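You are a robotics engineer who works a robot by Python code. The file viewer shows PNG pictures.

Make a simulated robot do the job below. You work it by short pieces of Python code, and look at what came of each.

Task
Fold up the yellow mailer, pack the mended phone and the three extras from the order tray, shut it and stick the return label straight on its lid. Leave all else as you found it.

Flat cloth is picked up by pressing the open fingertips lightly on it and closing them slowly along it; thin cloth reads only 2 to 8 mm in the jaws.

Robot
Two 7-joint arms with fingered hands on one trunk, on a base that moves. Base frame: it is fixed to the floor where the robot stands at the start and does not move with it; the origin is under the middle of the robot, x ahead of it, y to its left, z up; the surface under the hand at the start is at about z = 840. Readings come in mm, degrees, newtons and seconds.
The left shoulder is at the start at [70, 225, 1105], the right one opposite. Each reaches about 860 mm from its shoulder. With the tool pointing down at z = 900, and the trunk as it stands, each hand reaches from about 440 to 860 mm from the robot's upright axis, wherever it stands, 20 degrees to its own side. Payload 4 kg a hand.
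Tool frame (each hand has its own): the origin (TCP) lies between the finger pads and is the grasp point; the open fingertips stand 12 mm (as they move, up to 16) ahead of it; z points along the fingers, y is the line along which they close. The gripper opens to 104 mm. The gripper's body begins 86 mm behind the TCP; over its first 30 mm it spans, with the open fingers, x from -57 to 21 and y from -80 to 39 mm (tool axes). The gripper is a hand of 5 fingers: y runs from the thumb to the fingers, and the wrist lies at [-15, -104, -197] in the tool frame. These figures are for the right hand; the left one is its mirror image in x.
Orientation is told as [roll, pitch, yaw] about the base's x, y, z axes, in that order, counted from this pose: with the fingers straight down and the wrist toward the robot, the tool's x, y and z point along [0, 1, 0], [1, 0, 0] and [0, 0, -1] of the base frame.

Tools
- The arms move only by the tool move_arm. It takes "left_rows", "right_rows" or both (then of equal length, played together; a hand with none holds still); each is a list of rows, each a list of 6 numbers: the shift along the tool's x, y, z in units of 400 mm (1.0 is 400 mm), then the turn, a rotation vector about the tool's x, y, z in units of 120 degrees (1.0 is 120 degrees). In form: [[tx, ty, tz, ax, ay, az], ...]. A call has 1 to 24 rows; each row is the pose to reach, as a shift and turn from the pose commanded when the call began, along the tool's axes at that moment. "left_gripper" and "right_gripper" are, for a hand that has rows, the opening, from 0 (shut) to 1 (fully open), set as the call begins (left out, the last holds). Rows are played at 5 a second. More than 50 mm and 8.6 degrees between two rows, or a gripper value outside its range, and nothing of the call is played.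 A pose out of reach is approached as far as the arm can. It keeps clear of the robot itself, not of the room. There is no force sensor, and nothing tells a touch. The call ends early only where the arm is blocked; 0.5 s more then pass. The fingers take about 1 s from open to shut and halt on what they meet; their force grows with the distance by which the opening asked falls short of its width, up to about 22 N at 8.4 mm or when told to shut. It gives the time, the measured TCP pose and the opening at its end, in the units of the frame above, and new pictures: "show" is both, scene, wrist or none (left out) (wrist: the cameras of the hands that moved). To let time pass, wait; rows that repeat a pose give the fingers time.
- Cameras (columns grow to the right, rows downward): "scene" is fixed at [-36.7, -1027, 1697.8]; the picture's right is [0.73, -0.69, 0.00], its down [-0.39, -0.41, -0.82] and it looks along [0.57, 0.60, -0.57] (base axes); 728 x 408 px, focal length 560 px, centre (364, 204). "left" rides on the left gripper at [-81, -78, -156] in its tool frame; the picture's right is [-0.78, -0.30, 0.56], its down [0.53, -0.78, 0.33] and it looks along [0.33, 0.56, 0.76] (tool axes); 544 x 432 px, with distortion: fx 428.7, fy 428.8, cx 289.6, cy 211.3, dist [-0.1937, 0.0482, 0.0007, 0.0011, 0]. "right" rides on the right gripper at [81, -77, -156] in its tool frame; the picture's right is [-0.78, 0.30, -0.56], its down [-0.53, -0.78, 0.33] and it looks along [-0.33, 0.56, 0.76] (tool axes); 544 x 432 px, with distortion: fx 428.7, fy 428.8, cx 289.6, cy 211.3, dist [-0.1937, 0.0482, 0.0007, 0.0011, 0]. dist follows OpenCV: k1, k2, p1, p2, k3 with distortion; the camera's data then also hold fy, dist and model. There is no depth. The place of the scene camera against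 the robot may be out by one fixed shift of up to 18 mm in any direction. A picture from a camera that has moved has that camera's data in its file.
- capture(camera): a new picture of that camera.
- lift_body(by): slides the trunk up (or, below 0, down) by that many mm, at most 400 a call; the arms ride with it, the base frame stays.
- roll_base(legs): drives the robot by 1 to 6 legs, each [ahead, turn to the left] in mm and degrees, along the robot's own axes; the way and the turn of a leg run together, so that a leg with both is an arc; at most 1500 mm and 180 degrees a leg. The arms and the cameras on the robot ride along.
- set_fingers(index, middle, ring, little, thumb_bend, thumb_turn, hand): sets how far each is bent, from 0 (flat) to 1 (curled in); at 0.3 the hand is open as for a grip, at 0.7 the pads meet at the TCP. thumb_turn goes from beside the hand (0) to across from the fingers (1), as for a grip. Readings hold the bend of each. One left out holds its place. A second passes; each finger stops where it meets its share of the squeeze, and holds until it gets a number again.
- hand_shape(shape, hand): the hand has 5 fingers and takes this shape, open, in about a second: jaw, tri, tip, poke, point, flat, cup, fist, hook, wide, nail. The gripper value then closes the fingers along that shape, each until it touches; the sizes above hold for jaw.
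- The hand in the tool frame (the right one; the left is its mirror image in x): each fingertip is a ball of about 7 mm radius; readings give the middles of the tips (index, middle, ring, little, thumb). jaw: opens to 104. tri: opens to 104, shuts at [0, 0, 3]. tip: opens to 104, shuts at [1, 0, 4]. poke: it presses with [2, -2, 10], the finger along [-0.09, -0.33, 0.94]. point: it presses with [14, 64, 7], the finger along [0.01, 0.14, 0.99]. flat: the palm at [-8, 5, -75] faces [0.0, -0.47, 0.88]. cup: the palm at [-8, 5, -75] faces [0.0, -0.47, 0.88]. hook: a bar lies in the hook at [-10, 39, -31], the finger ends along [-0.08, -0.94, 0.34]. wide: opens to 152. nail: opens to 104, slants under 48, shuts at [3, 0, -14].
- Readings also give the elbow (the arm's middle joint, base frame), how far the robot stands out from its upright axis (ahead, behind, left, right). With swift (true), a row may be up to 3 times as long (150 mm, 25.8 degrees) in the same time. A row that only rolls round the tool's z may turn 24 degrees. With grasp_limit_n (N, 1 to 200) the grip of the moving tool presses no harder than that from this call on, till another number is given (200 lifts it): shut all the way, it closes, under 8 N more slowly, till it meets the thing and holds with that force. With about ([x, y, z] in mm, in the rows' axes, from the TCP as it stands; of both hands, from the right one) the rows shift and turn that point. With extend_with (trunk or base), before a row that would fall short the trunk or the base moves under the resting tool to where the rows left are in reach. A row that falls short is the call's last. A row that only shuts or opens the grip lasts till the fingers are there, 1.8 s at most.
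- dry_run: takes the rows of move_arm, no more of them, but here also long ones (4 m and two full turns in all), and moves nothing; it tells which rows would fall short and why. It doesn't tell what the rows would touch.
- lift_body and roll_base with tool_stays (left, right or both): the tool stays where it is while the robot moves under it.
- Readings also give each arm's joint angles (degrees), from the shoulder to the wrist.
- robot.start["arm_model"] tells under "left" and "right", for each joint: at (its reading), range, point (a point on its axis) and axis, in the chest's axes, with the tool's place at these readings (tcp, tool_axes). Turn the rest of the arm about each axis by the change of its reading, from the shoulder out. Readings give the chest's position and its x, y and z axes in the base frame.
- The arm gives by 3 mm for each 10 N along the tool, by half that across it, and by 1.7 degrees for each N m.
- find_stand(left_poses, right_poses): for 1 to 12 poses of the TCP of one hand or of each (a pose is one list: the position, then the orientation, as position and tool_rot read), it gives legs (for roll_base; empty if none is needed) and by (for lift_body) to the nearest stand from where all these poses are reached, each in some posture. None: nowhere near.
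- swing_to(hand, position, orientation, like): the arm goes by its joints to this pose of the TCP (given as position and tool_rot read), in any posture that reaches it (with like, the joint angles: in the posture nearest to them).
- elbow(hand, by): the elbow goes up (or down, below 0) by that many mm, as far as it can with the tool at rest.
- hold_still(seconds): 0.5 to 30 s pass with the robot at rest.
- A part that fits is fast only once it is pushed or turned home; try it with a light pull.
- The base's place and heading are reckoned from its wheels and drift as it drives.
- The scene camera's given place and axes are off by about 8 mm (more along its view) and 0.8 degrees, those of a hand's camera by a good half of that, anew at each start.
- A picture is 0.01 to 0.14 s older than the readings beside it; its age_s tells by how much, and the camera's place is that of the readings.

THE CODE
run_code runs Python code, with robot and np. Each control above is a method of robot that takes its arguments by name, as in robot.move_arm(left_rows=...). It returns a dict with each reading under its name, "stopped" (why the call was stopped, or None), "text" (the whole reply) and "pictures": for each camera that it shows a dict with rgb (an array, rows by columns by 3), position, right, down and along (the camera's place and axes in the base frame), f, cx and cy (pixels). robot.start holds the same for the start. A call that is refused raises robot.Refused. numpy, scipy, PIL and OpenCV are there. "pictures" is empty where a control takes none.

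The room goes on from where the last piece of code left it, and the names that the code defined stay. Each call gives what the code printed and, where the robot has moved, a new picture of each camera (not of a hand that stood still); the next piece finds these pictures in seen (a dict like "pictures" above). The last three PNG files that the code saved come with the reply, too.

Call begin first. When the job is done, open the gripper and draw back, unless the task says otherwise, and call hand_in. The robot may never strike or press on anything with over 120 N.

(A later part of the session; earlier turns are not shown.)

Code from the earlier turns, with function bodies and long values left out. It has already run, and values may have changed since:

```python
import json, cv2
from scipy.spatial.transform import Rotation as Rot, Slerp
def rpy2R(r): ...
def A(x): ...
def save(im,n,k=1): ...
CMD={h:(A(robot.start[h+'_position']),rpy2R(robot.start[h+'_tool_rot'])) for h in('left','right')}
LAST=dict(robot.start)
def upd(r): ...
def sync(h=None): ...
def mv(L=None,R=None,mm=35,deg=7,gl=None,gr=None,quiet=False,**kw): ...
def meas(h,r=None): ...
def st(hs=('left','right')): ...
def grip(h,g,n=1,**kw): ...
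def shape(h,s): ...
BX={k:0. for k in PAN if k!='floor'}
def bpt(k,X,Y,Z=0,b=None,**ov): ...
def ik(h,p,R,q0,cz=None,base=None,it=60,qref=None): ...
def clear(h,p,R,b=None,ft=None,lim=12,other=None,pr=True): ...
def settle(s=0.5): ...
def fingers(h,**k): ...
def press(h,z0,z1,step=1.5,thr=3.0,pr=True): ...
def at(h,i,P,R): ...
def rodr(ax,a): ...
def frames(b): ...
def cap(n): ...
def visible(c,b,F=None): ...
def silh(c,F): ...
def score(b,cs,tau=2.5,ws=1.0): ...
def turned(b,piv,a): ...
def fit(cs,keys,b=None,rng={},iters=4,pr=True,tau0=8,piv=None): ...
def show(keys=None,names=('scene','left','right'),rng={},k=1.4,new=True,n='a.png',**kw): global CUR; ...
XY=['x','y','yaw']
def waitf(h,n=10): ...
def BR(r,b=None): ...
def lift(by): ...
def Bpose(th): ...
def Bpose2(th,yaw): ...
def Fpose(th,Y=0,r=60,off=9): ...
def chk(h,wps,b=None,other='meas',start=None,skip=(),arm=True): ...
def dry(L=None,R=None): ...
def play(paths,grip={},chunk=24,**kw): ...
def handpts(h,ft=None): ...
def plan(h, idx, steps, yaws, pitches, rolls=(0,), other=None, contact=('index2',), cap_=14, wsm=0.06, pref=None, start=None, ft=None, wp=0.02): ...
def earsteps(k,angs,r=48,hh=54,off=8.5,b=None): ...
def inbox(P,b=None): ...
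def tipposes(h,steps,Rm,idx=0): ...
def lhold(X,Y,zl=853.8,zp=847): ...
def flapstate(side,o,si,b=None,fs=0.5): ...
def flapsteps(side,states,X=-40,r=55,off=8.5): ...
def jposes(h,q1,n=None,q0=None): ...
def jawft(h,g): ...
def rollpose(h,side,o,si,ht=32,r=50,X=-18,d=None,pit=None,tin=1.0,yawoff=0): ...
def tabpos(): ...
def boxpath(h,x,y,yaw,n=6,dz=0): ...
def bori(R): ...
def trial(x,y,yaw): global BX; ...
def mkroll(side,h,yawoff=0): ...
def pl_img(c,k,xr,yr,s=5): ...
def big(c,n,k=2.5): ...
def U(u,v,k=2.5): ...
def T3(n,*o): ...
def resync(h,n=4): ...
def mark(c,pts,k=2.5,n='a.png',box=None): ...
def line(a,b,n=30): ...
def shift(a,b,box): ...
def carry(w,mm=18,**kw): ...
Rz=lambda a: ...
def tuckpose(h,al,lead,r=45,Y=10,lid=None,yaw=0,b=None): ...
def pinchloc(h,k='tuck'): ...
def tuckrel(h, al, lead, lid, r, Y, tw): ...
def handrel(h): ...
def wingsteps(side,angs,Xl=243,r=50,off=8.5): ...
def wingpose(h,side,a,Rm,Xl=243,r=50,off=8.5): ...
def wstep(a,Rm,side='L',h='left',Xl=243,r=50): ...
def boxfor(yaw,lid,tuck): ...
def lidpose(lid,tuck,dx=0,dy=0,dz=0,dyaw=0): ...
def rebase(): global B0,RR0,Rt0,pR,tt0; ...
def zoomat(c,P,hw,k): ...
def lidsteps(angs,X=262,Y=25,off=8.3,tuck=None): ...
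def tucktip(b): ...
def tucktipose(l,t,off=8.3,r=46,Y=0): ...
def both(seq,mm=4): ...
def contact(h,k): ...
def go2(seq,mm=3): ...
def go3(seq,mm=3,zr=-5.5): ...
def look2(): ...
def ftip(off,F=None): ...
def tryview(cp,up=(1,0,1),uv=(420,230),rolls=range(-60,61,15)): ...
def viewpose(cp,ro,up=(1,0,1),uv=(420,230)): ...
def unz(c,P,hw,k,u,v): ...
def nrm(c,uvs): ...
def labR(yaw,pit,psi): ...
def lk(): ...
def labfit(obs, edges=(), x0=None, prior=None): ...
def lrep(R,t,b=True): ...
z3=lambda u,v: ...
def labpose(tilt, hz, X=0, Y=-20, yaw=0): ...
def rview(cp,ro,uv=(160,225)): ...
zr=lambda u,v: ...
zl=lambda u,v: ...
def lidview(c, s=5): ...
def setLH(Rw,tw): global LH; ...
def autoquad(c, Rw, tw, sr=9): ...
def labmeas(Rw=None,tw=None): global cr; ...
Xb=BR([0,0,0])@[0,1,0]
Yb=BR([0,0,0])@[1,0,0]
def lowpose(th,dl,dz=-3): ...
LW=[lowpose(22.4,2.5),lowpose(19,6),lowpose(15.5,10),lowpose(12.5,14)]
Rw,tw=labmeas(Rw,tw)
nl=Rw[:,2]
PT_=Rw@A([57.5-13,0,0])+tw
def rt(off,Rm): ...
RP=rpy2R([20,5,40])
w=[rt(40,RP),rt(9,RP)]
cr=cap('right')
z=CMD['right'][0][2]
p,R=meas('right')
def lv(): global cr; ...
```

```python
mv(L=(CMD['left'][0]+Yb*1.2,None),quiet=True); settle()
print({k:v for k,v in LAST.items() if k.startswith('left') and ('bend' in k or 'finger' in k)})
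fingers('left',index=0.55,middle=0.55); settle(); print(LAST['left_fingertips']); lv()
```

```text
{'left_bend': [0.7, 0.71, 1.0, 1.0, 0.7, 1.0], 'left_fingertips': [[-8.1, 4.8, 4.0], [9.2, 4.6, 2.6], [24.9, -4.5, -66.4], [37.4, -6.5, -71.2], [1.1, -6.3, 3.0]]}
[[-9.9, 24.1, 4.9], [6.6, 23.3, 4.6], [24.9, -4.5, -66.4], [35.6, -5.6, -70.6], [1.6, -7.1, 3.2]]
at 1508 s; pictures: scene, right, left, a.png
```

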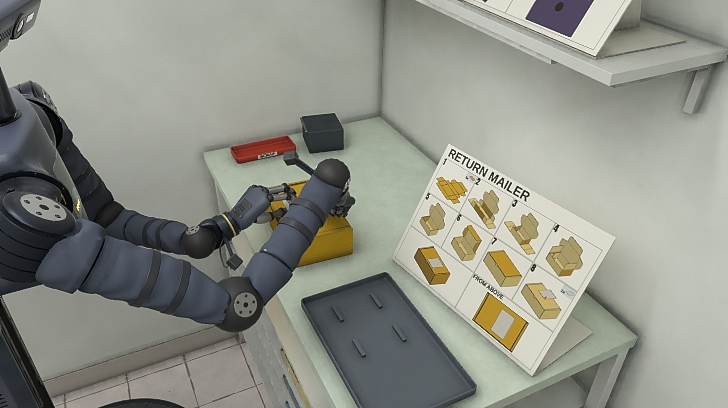

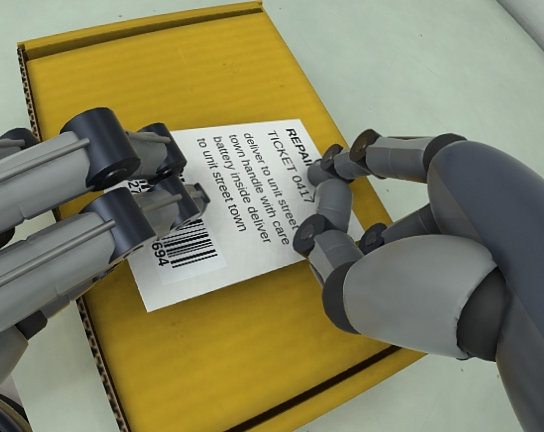

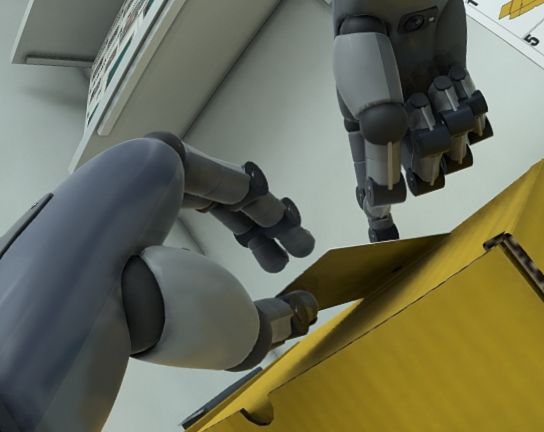

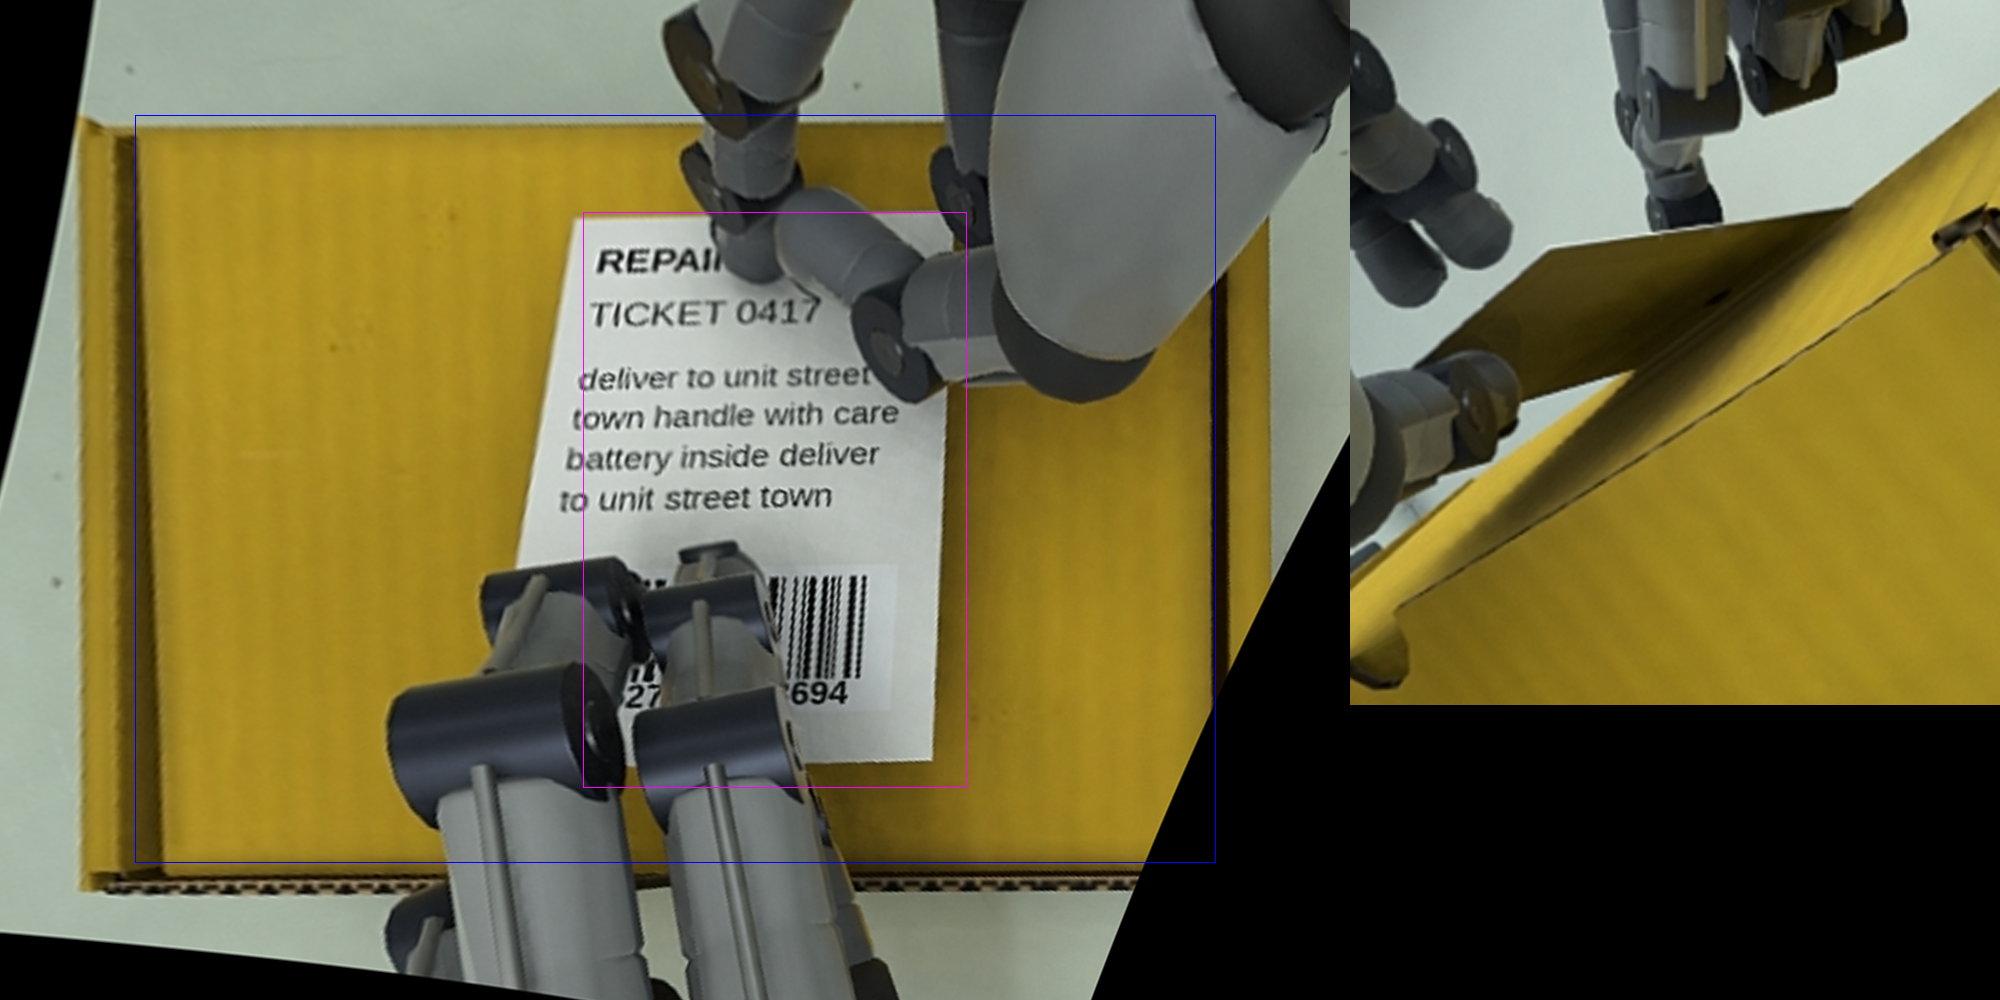

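```python
pl=CMD['left'][0]; pr_=CMD['right'][0]
mv(L=[(pl-Xb*8+Yb*.5,None),(pl-Xb*20+Yb*.5,None),(pl-Xb*36+A([0,0,3]),None)],R=[(pr_,None),(pr_-A([0,0,1.5]),None),(pr_-A([0,0,3.2]),None)],mm=2); settle(1); st(); lv()
```

```text
L [572.5  47.3 947.8] [ 15.9 -63.6  -2.3] w 18.3 err [-1.7  0.3  0.5] [ 0.1  0.2 -0.1] q [  9  12 -56 110 -82 -68  72] elb [189. 277. 884.]
R [658.7 -13.  926.2] [20.   4.3 39.8] w 0.0 err [-0.6 -1.2  5.3] [ 0.4 -0.5 -0.2] q [ 50  12 -36  77  57 -81   3] elb [ 390. -284. 1008.]
L [572.5  47.3 948. ] [ 15.9 -63.6  -2.3] w 18.3 err [-1.7  0.3  0.7] [ 0.1  0.2 -0.1] q [  9  12 -56 110 -82 -68  72] elb [189. 277. 884.]
R [658.3 -12.7 926.1] [20.   4.3 39.9] w 96.0 err [-0.9 -0.9  5.2] [ 0.4 -0.5 -0.1] q [ 50  12 -36  76  57 -81   3] elb [ 390. -284. 1008.]
at 1514 s; pictures: scene, left, a.png
```

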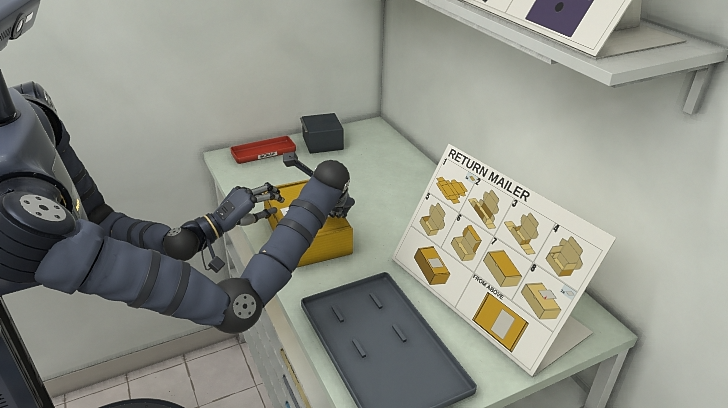

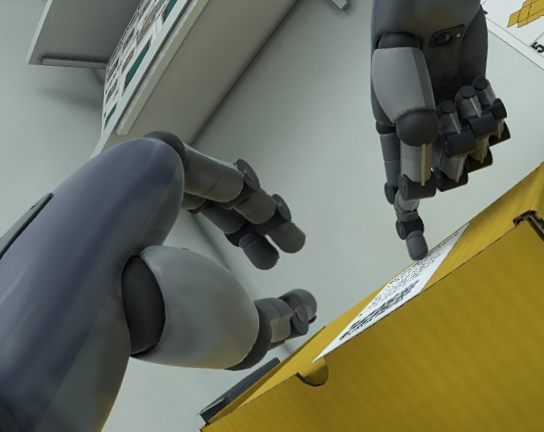

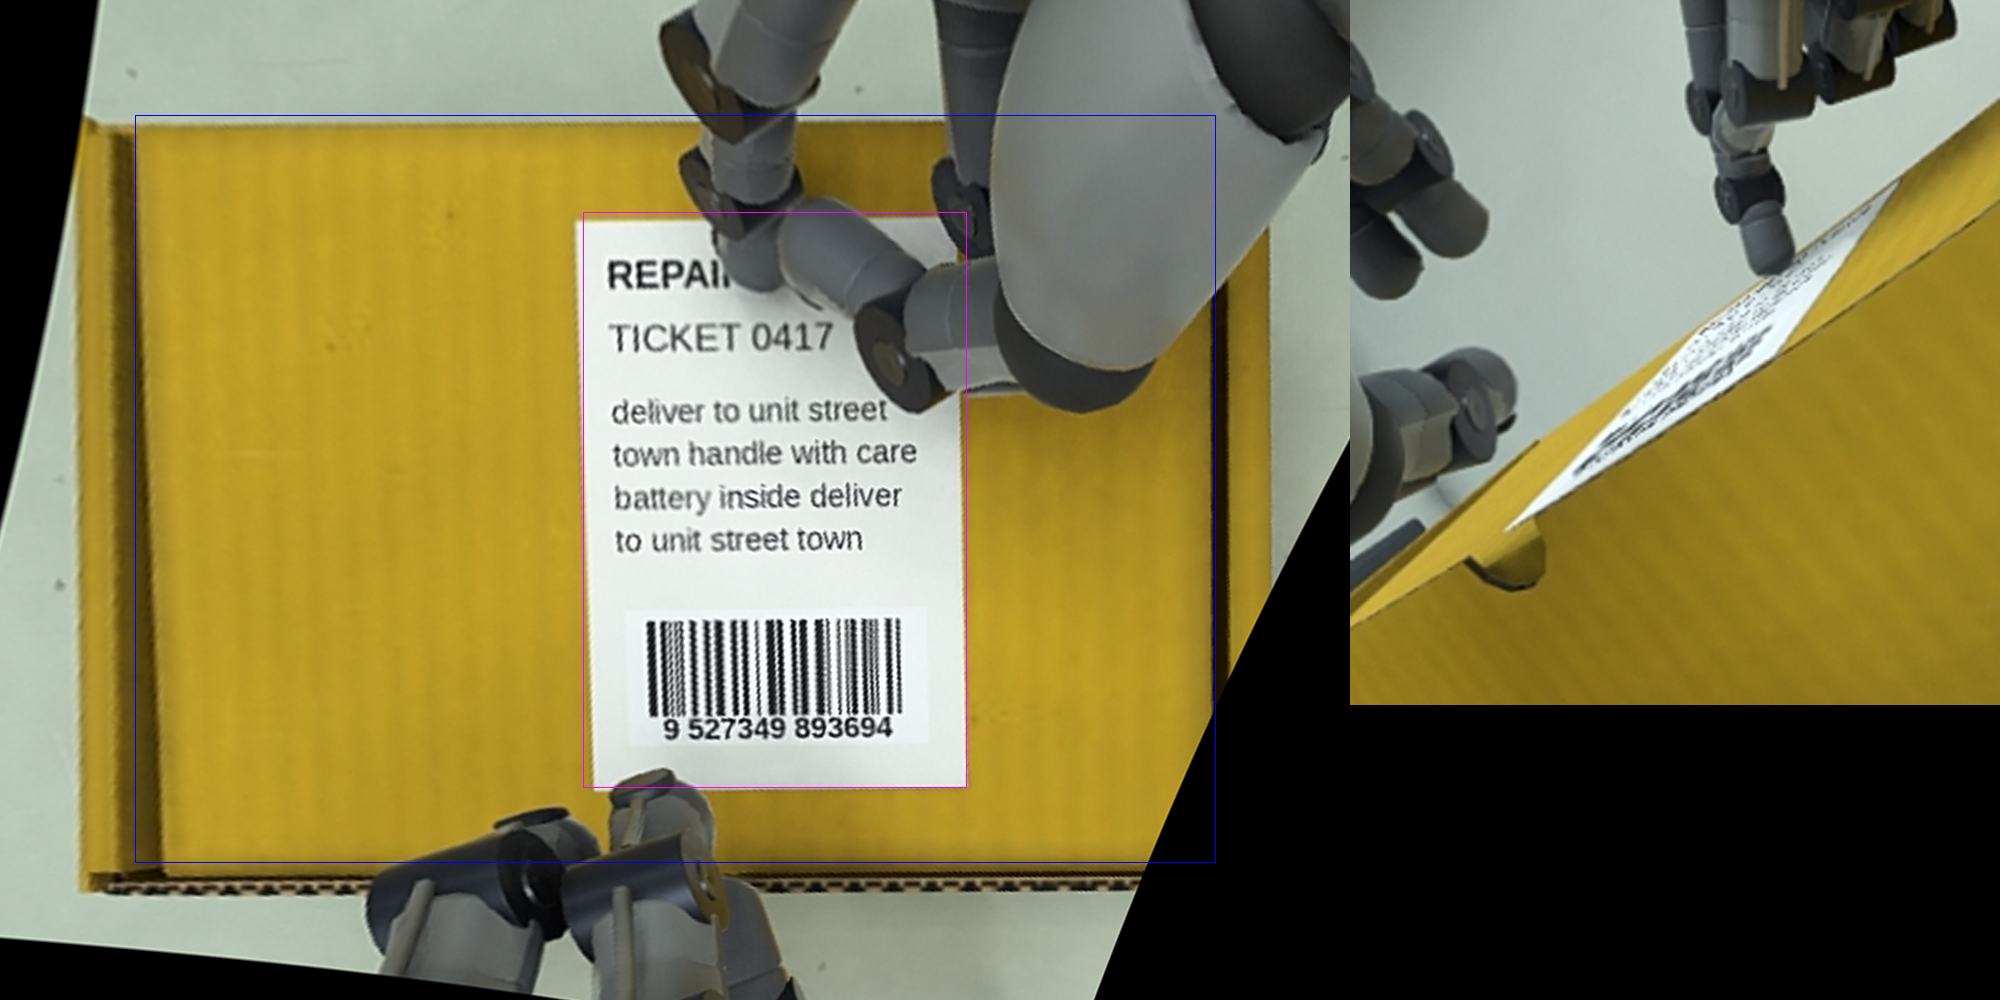

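```python
w=[(CMD['left'][0]+A([-25,30,40]),None),(A([560,250,1030]),rpy2R([0,-50,-30]))]
chk('left',w)
if dry(L=w): mv(L=w,mm=20)
mv(R=(CMD['right'][0]+A([0,0,20]),None),mm=5,quiet=True); settle(); resync('right',4)
def lidh(X): return 76.3-(57.5-X)*0.04
for X,Y in((0,-20),(-42,-45),(-42,5),(42,5),(42,-45),(0,-20)):
    g=at('right',0,bpt('floor',X,Y,lidh(X)+7),RP)
    mv(R=[(CMD['right'][0]*[1,1,0]+[0,0,g[0][2]+12],RP),(g[0]+A([0,0,12]),RP),(g[0]+A([0,0,3]),RP)],mm=10,quiet=True)
    z=g[0][2]; press('right',z+1,z-7,1.5,2.8,pr=True); settle(1.0)
mv(R=(CMD['right'][0]+A([0,0,25]),None),mm=6); settle(); lv()
```

```text
chk l  ikerr 0 elbv 542 q [-17  75  -2 128 -42  -7 109]
dry: every row is in reach
STOPPED/SHORT: stopped in row 12 (left hand): the arm was blocked; the commanded pose is now the measured one []
L [ 560.3  235.4 1028. ] [  1.4 -50.8 -27.6] w 18.3 err [  0.3 -14.6  -2. ] [ 0.4 -1.1  3.5] q [ -9  76 -13 132 -39 -17 104] elb [ 135.  542. 1114.]
R [658.9 -11.8 926.9] [20.2  3.9 40.2] w 96.0 err [-0.3 -0.   6. ] [ 0.9 -0.7  0.2] q [ 50  12 -36  77  57 -80   3] elb [ 392. -284. 1010.]
Traceback (most recent call last):
  File "code261", line 3, in <module>
    if dry(L=w): mv(L=w,mm=20)
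                 ~~^^^^^^^^^^^
  File "code3", line 59, in mv
    r=play(paths,g,**kw)
RuntimeError: stopped
at 1517 s; pictures: scene, left
```

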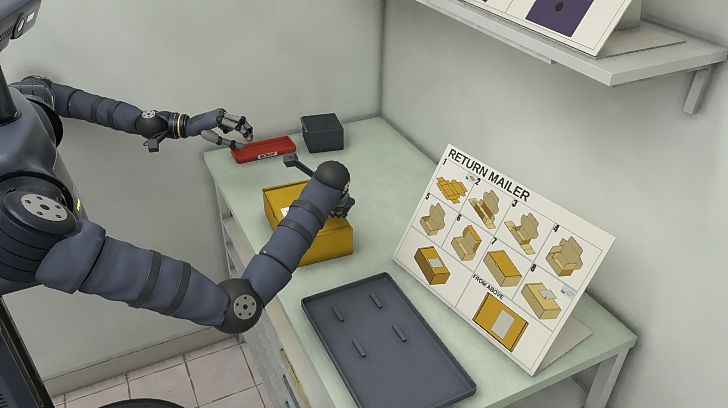

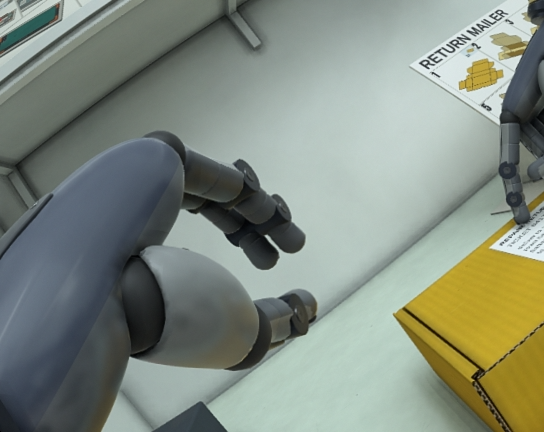

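```python
r=upd(robot.elbow(hand='left',by=-160)); print(r['stopped']); sync('left'); st()
```

```text
None
L [ 560.3  235.4 1027.9] [  1.2 -50.9 -27.4] w 18.3 err [0. 0. 0.] [0. 0. 0.] q [-11  39   9 131  57 -28 -11] elb [ 98. 437. 950.]
R [659.1 -11.7 926.8] [20.1  4.3 40.1] w 96.0 err [-0.2  0.1  5.9] [ 0.5 -0.5  0.1] q [ 50  12 -36  76  57 -80   3] elb [ 393. -281. 1007.]
at 1519 s; pictures: scene
```

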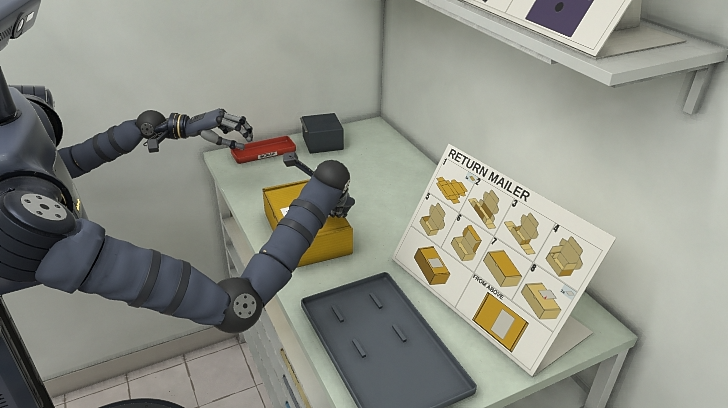

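```python
mv(R=(CMD['right'][0]+A([0,0,20]),None),mm=5,quiet=True); settle(); resync('right',4)
def lidh(X): return 76.3-(57.5-X)*0.04
PTS=((0,-20),(-42,-45),(-42,5),(42,5),(42,-45),(0,-20))
GS=[at('right',0,bpt('floor',X,Y,lidh(X)+7),RP) for X,Y in PTS]
chk('right',[(g[0]+A([0,0,12]),RP) for g in GS])
if dry(R=[(g[0]+A([0,0,12]),RP) for g in GS]):
  for g in GS:
    mv(R=[(CMD['right'][0]*[1,1,0]+[0,0,max(CMD['right'][0][2],g[0][2])+12],RP),(g[0]+A([0,0,14]),RP),(g[0]+A([0,0,3]),RP)],mm=10,quiet=True)
    z=g[0][2]; press('right',z+1,z-6.5,1.5,2.8,pr=True); settle(1.0)
  mv(R=(CMD['right'][0]+A([0,0,25]),None),mm=6); settle(); lv()
```

```text
resync right [-0.6 -0.   5.1] [1.  0.4 0.2] [ 0.5 -0.4  0. ]
chk r lid/index2:10@[568 -29 935] ikerr 0 elbv -267 q [ 46  15 -36  90  56 -84  11]
dry: every row is in reach
925.3:-0.7 923.8:1.3 922.3:2.3 920.8:3.8 
R [611.7  -5.9 924.6] [19.9  3.9 39.9] w 0.0 err [-0.5  2.3  3.8] [ 0.6 -0.9 -0.1] q [ 44  15 -36  89  55 -82  10] elb [ 367. -299.  988.]
923.6:-0.1 922.1:1.8 920.6:2.5 919.1:3.9 
R [569.3 -28.6 923. ] [19.9  3.9 39.8] w 0.0 err [1.1 0.9 3.9] [ 0.6 -0.9 -0.2] q [ 39  20 -35 101  56 -84  14] elb [ 341. -328.  972.]
923.6:1.7 922.1:1.8 920.6:2.4 919.1:2.7 917.6:4.3 
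R [572.4  22.  921.9] [20.   3.6 39.8] w 0.0 err [-0.2  1.7  4.3] [ 0.9 -1.1 -0.2] q [ 41  14 -39  98  52 -83  17] elb [ 354. -293.  971.]
926.9:-0.1 925.4:1.3 923.9:1.3 922.4:2.8 920.9:3.6 
R [656.6  14.7 924.5] [19.9  3.7 40. ] w 95.9 err [0.4 1.7 3.6] [ 0.8 -1.1  0. ] q [ 52  11 -40  76  58 -77   6] elb [ 396. -276. 1015.]
926.9:0.2 925.4:1.3 923.9:2.0 922.4:4.1 
R [651.7 -36.5 926.5] [20.   4.1 40.1] w 0.2 err [-0.2  0.2  4.1] [ 0.6 -0.7  0.1] q [ 50  17 -37  80  61 -80   3] elb [ 384. -311. 1012.]
925.3:-0.6 923.8:0.8 922.3:1.8 920.8:2.8 
R [611.3  -8.2 923.6] [20.   4.  40.1] w 0.1 err [-0.9  0.   2.8] [ 0.6 -0.8  0.1] q [ 46  17 -39  89  58 -80  11] elb [ 370. -311.  992.]
R [611.2  -8.1 943.8] [19.9  4.8 40. ] w 96.0 err [-1.1  0.1 -2. ] [ 0.1 -0.2  0. ] q [ 48  17 -39  90  58 -83  13] elb [ 379. -307. 1001.]
at 1575 s; pictures: scene, right, a.png
```

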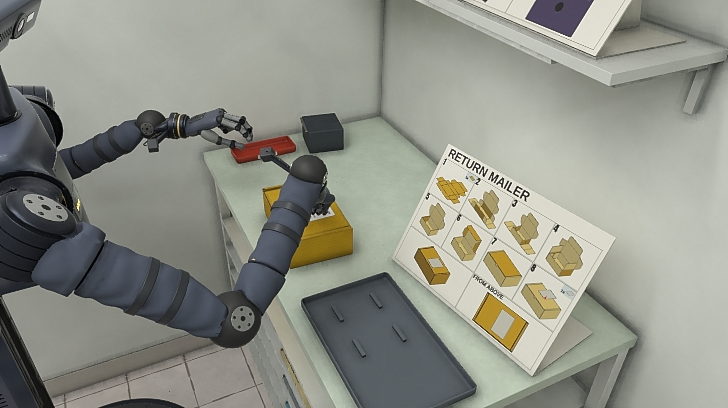

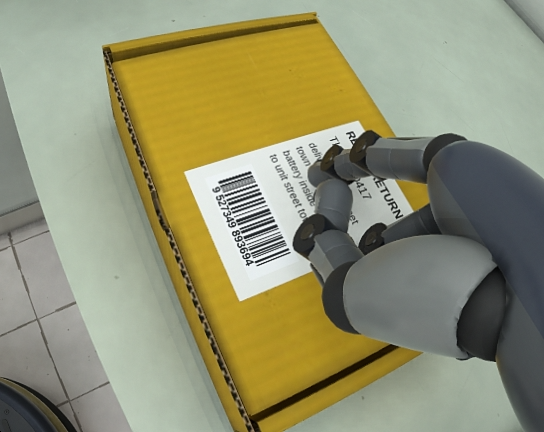

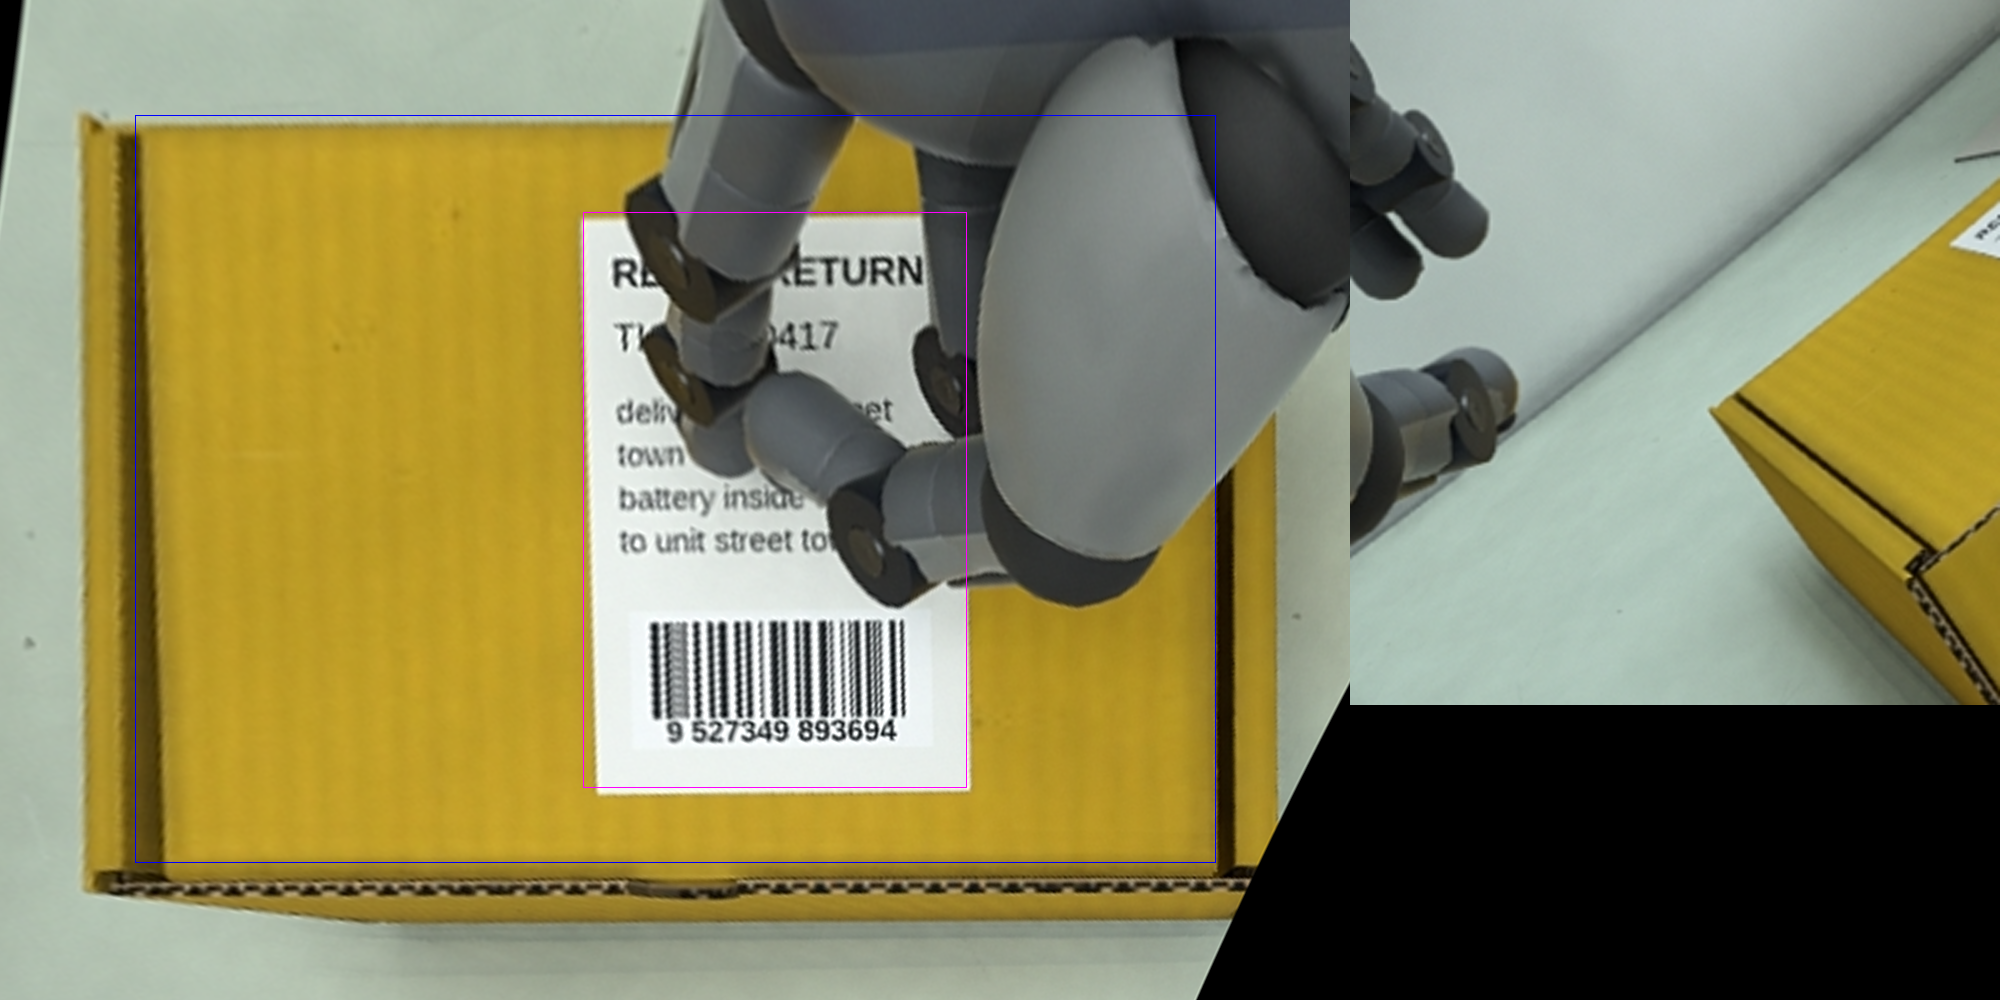

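```python
V=rview([650,-70,1200],40)
def topcheck(n):
    mv(R=V,mm=20,quiet=True); settle(); c=cap('right'); b=fit([c],XY); BX.update(b)
    Rb,tb=frames(BX)['floor']; Rw=Rb@rodr((0,1,0),np.radians(-2.3)); tw=tb+Rb@A([0,-20,74])
    for sr in (10,4):
        E=autoquad(c,Rw,tw,sr); Rw,tw=labfit([],E,np.r_[Rot.from_matrix(Rw).as_rotvec(),tw])
    lrep(Rw,tw); o=lidview(c); save(o,n); return o
chk('right',[V]); o1=topcheck('a.png')
g=at('right',0,bpt('floor',-3,-20,lidh(0)+7),RP)
mv(R=[(g[0]+A([0,0,30]),RP),(g[0]+A([0,0,6]),RP)],mm=15,quiet=True); settle(); print('free',(meas('right')[0]-CMD['right'][0]).round(1))
mv(R=(g[0]+A([0,0,0.3]),RP),mm=2,quiet=True); settle(); print('touch',(meas('right')[0]-CMD['right'][0]).round(1))
mv(R=(g[0]+A([0,0,0.5])+Xb*6,RP),mm=1.5,quiet=True); settle(); print('rub',(meas('right')[0]-CMD['right'][0]).round(1))
mv(R=(CMD['right'][0]+A([0,0,30]),RP),mm=6,quiet=True)
o2=topcheck('b.png')
```

```text
chk r  ikerr 0 elbv -297 q [ 61  15 -33  71  64 -91  19]
fit {'x': 653.2, 'y': 62.5, 'yaw': -4.7}
res [ 0.1 -0.1  0.1  0.  -0.1 -0.1 -0.   0.1 -0.1  0.1  0.  -0.  -0.   0.1  0.  -0.1  0.1  0.1 -0.2  0.1 -0.2  0.   0.1  0.   0.1 -0.1 -0.1  0.1]
res [-0.1  0.   0.   0.1 -0.   0.1  0.1 -0.1  0.1 -0.1  0.1  0.1 -0.  -0.  -0.  -0.  -0.  -0.1  0.  -0.1  0.   0.2  0.  -0.1 -0.1  0.1 -0.   0.1]
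in box: roll,pitch,yaw [ 0.6 -2.   0.3] far edge yaw 0.3 {'FR': array([-56.7, -58.3,  72.1]), 'FL': array([-57.1,  18.3,  72.9]), 'BL': array([57.8, 18.9, 77. ]), 'BR': array([ 58.2, -57.7,  76.1])}
free [ 0.5 -0.2 -0.7]
touch [-0.8  0.5  1. ]
rub [-2.2 -0.3  0.9]
fit {'x': 652.4, 'y': 62.6, 'yaw': -4.9}
res [ 0.   0.2 -0.1  0.   0.  -0.1  0.   0.   0.  -0.1 -0.1  0.1  0.1  0.  -0.1  0.1  0.   0.1 -0.1  0.   0.   0.1 -0.1  0.  -0.2  0.2 -0.1  0.1]
res [ 0.1  0.1 -0.1 -0.1  0.   0.   0.1 -0.1  0.   0.  -0.1  0.  -0.2  0.1  0.   0.   0.1  0.  -0.2 -0.1  0.   0.2 -0.  -0.  -0.1  0.1 -0.   0.1]
in box: roll,pitch,yaw [ 0.4 -2.1  0.5] far edge yaw 0.5 {'FR': array([-56.8, -58.5,  72.3]), 'FL': array([-57.5,  18.1,  72.9]), 'BL': array([57.4, 19.2, 77. ]), 'BR': array([ 58.1, -57.4,  76.5])}
at 1587 s; pictures: scene, right, a.png, b.png
```

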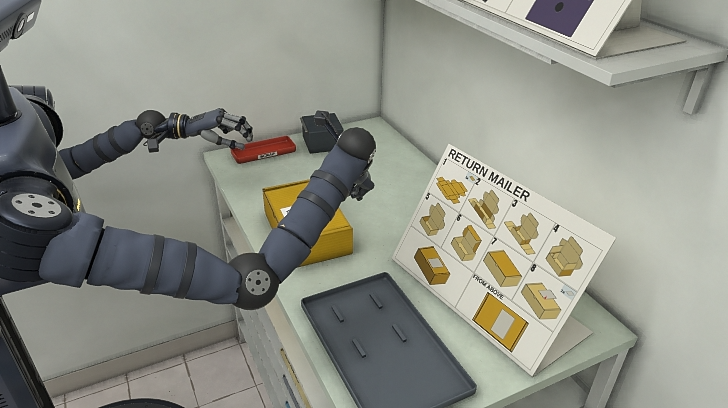

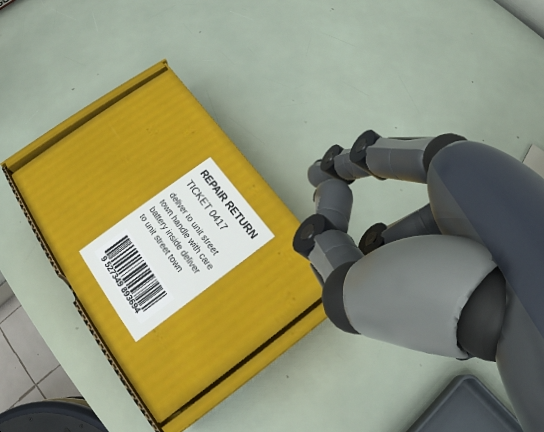

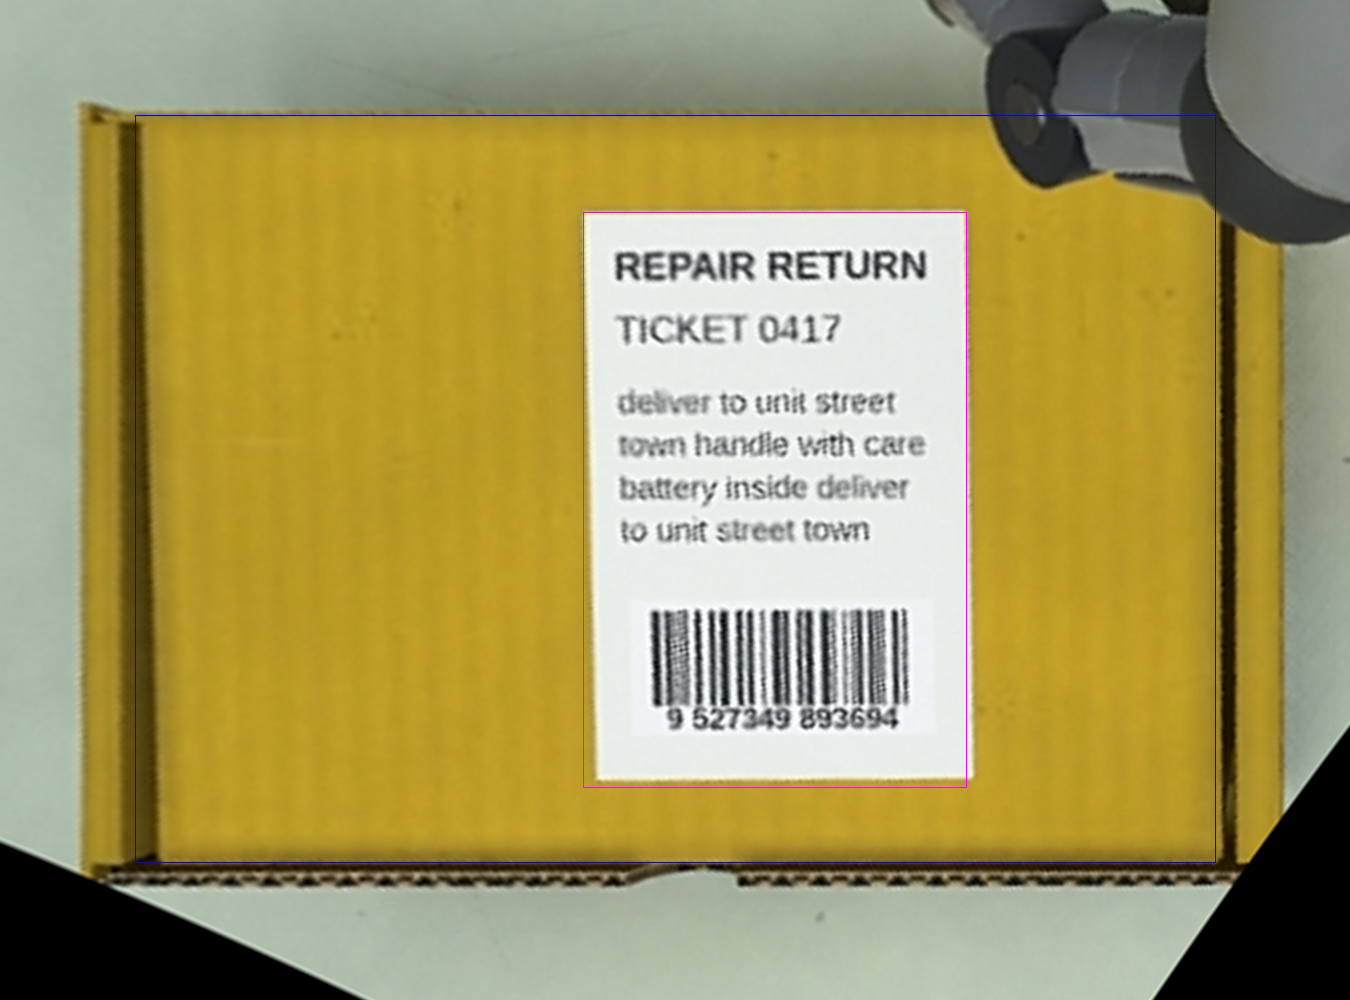

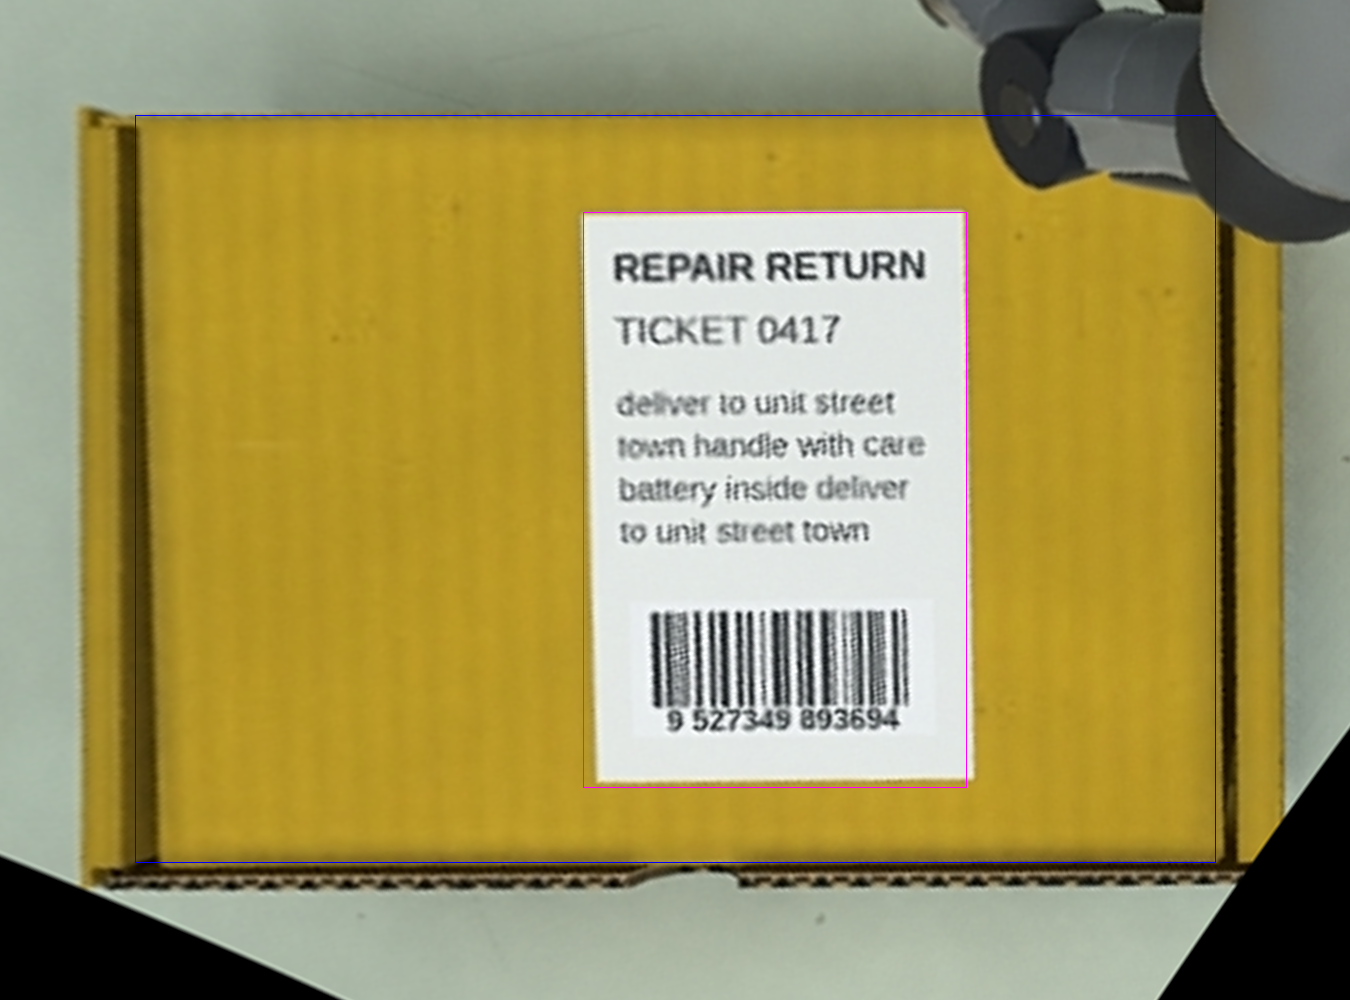

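```python
w=[(A([620,-150,1050]),rpy2R([10,-10,35])),(A([560,-260,1070]),rpy2R([0,-25,25]))]
chk('right',w)
if dry(R=w): carry(w,mm=20)
for h in('left','right'): shape(h,'jaw'); grip(h,1.0,n=3,grasp_limit_n=200)
settle(20); st()
for h in('left','right'): clear(h,*meas(h),lim=120)
s1=cap('scene'); s0=robot.start['pictures']['scene']['rgb']
save(np.vstack([cv2.resize(s0[60:408,150:680],None,fx=2.6,fy=2.6,interpolation=cv2.INTER_CUBIC),cv2.resize(s1['rgb'][60:408,150:680],None,fx=2.6,fy=2.6,interpolation=cv2.INTER_CUBIC)]),'b.png')
save(np.hstack([zoomat(s1,bpt('floor',0,0,45),60,8),np.pad(cv2.resize(cap('right')['rgb'][:,:330],None,fx=2.2,fy=2.2,interpolation=cv2.INTER_CUBIC),((0,10),(0,0),(0,0)))]),'a.png')
```

```text
chk r  ikerr 0 elbv -309 q [ 15  52   5 131  59 -68  11]
dry: every row is in reach
R [ 621.5 -152.3 1050.5] [ 9.9 -9.8 35.2] w 96.1 err [ 1.5 -2.3  0.5] [-0.2  0.1  0.2] q [ 46  36 -24 108  64 -83   9] elb [ 344. -412. 1030.]
R [ 560.4 -260.  1069.5] [ -0.2 -24.9  25.1] w 96.1 err [ 0.4  0.  -0.5] [-0.2  0.   0. ] q [ 14  54   4 132  60 -67  12] elb [ 198. -495. 1024.]
L [ 559.9  234.8 1026.9] [  1.4 -50.8 -27.4] w 97.5 err [-0.5 -0.6 -1. ] [0.2 0.  0.2] q [-11  39   9 132  56 -28 -10] elb [ 98. 434. 954.]
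R [ 560.3 -259.9 1069.5] [ -0.2 -24.8  25.1] w 95.7 err [ 0.3  0.1 -0.5] [-0.2  0.1  0. ] q [ 14  54   4 131  60 -67  12] elb [ 198. -495. 1024.]
   l [ 559.9  234.8 1026.9] oL/thumb2:95 sL/thumb2:97 F/thumb2:98 eFL/thumb2:100 iL/thumb2:100 lid/thumb2:107 tuck/thumb2:110 wL/thumb2:112
   r [ 560.3 -259.9 1069.5]
at 1617 s; pictures: scene, right, left, b.png, a.png
```

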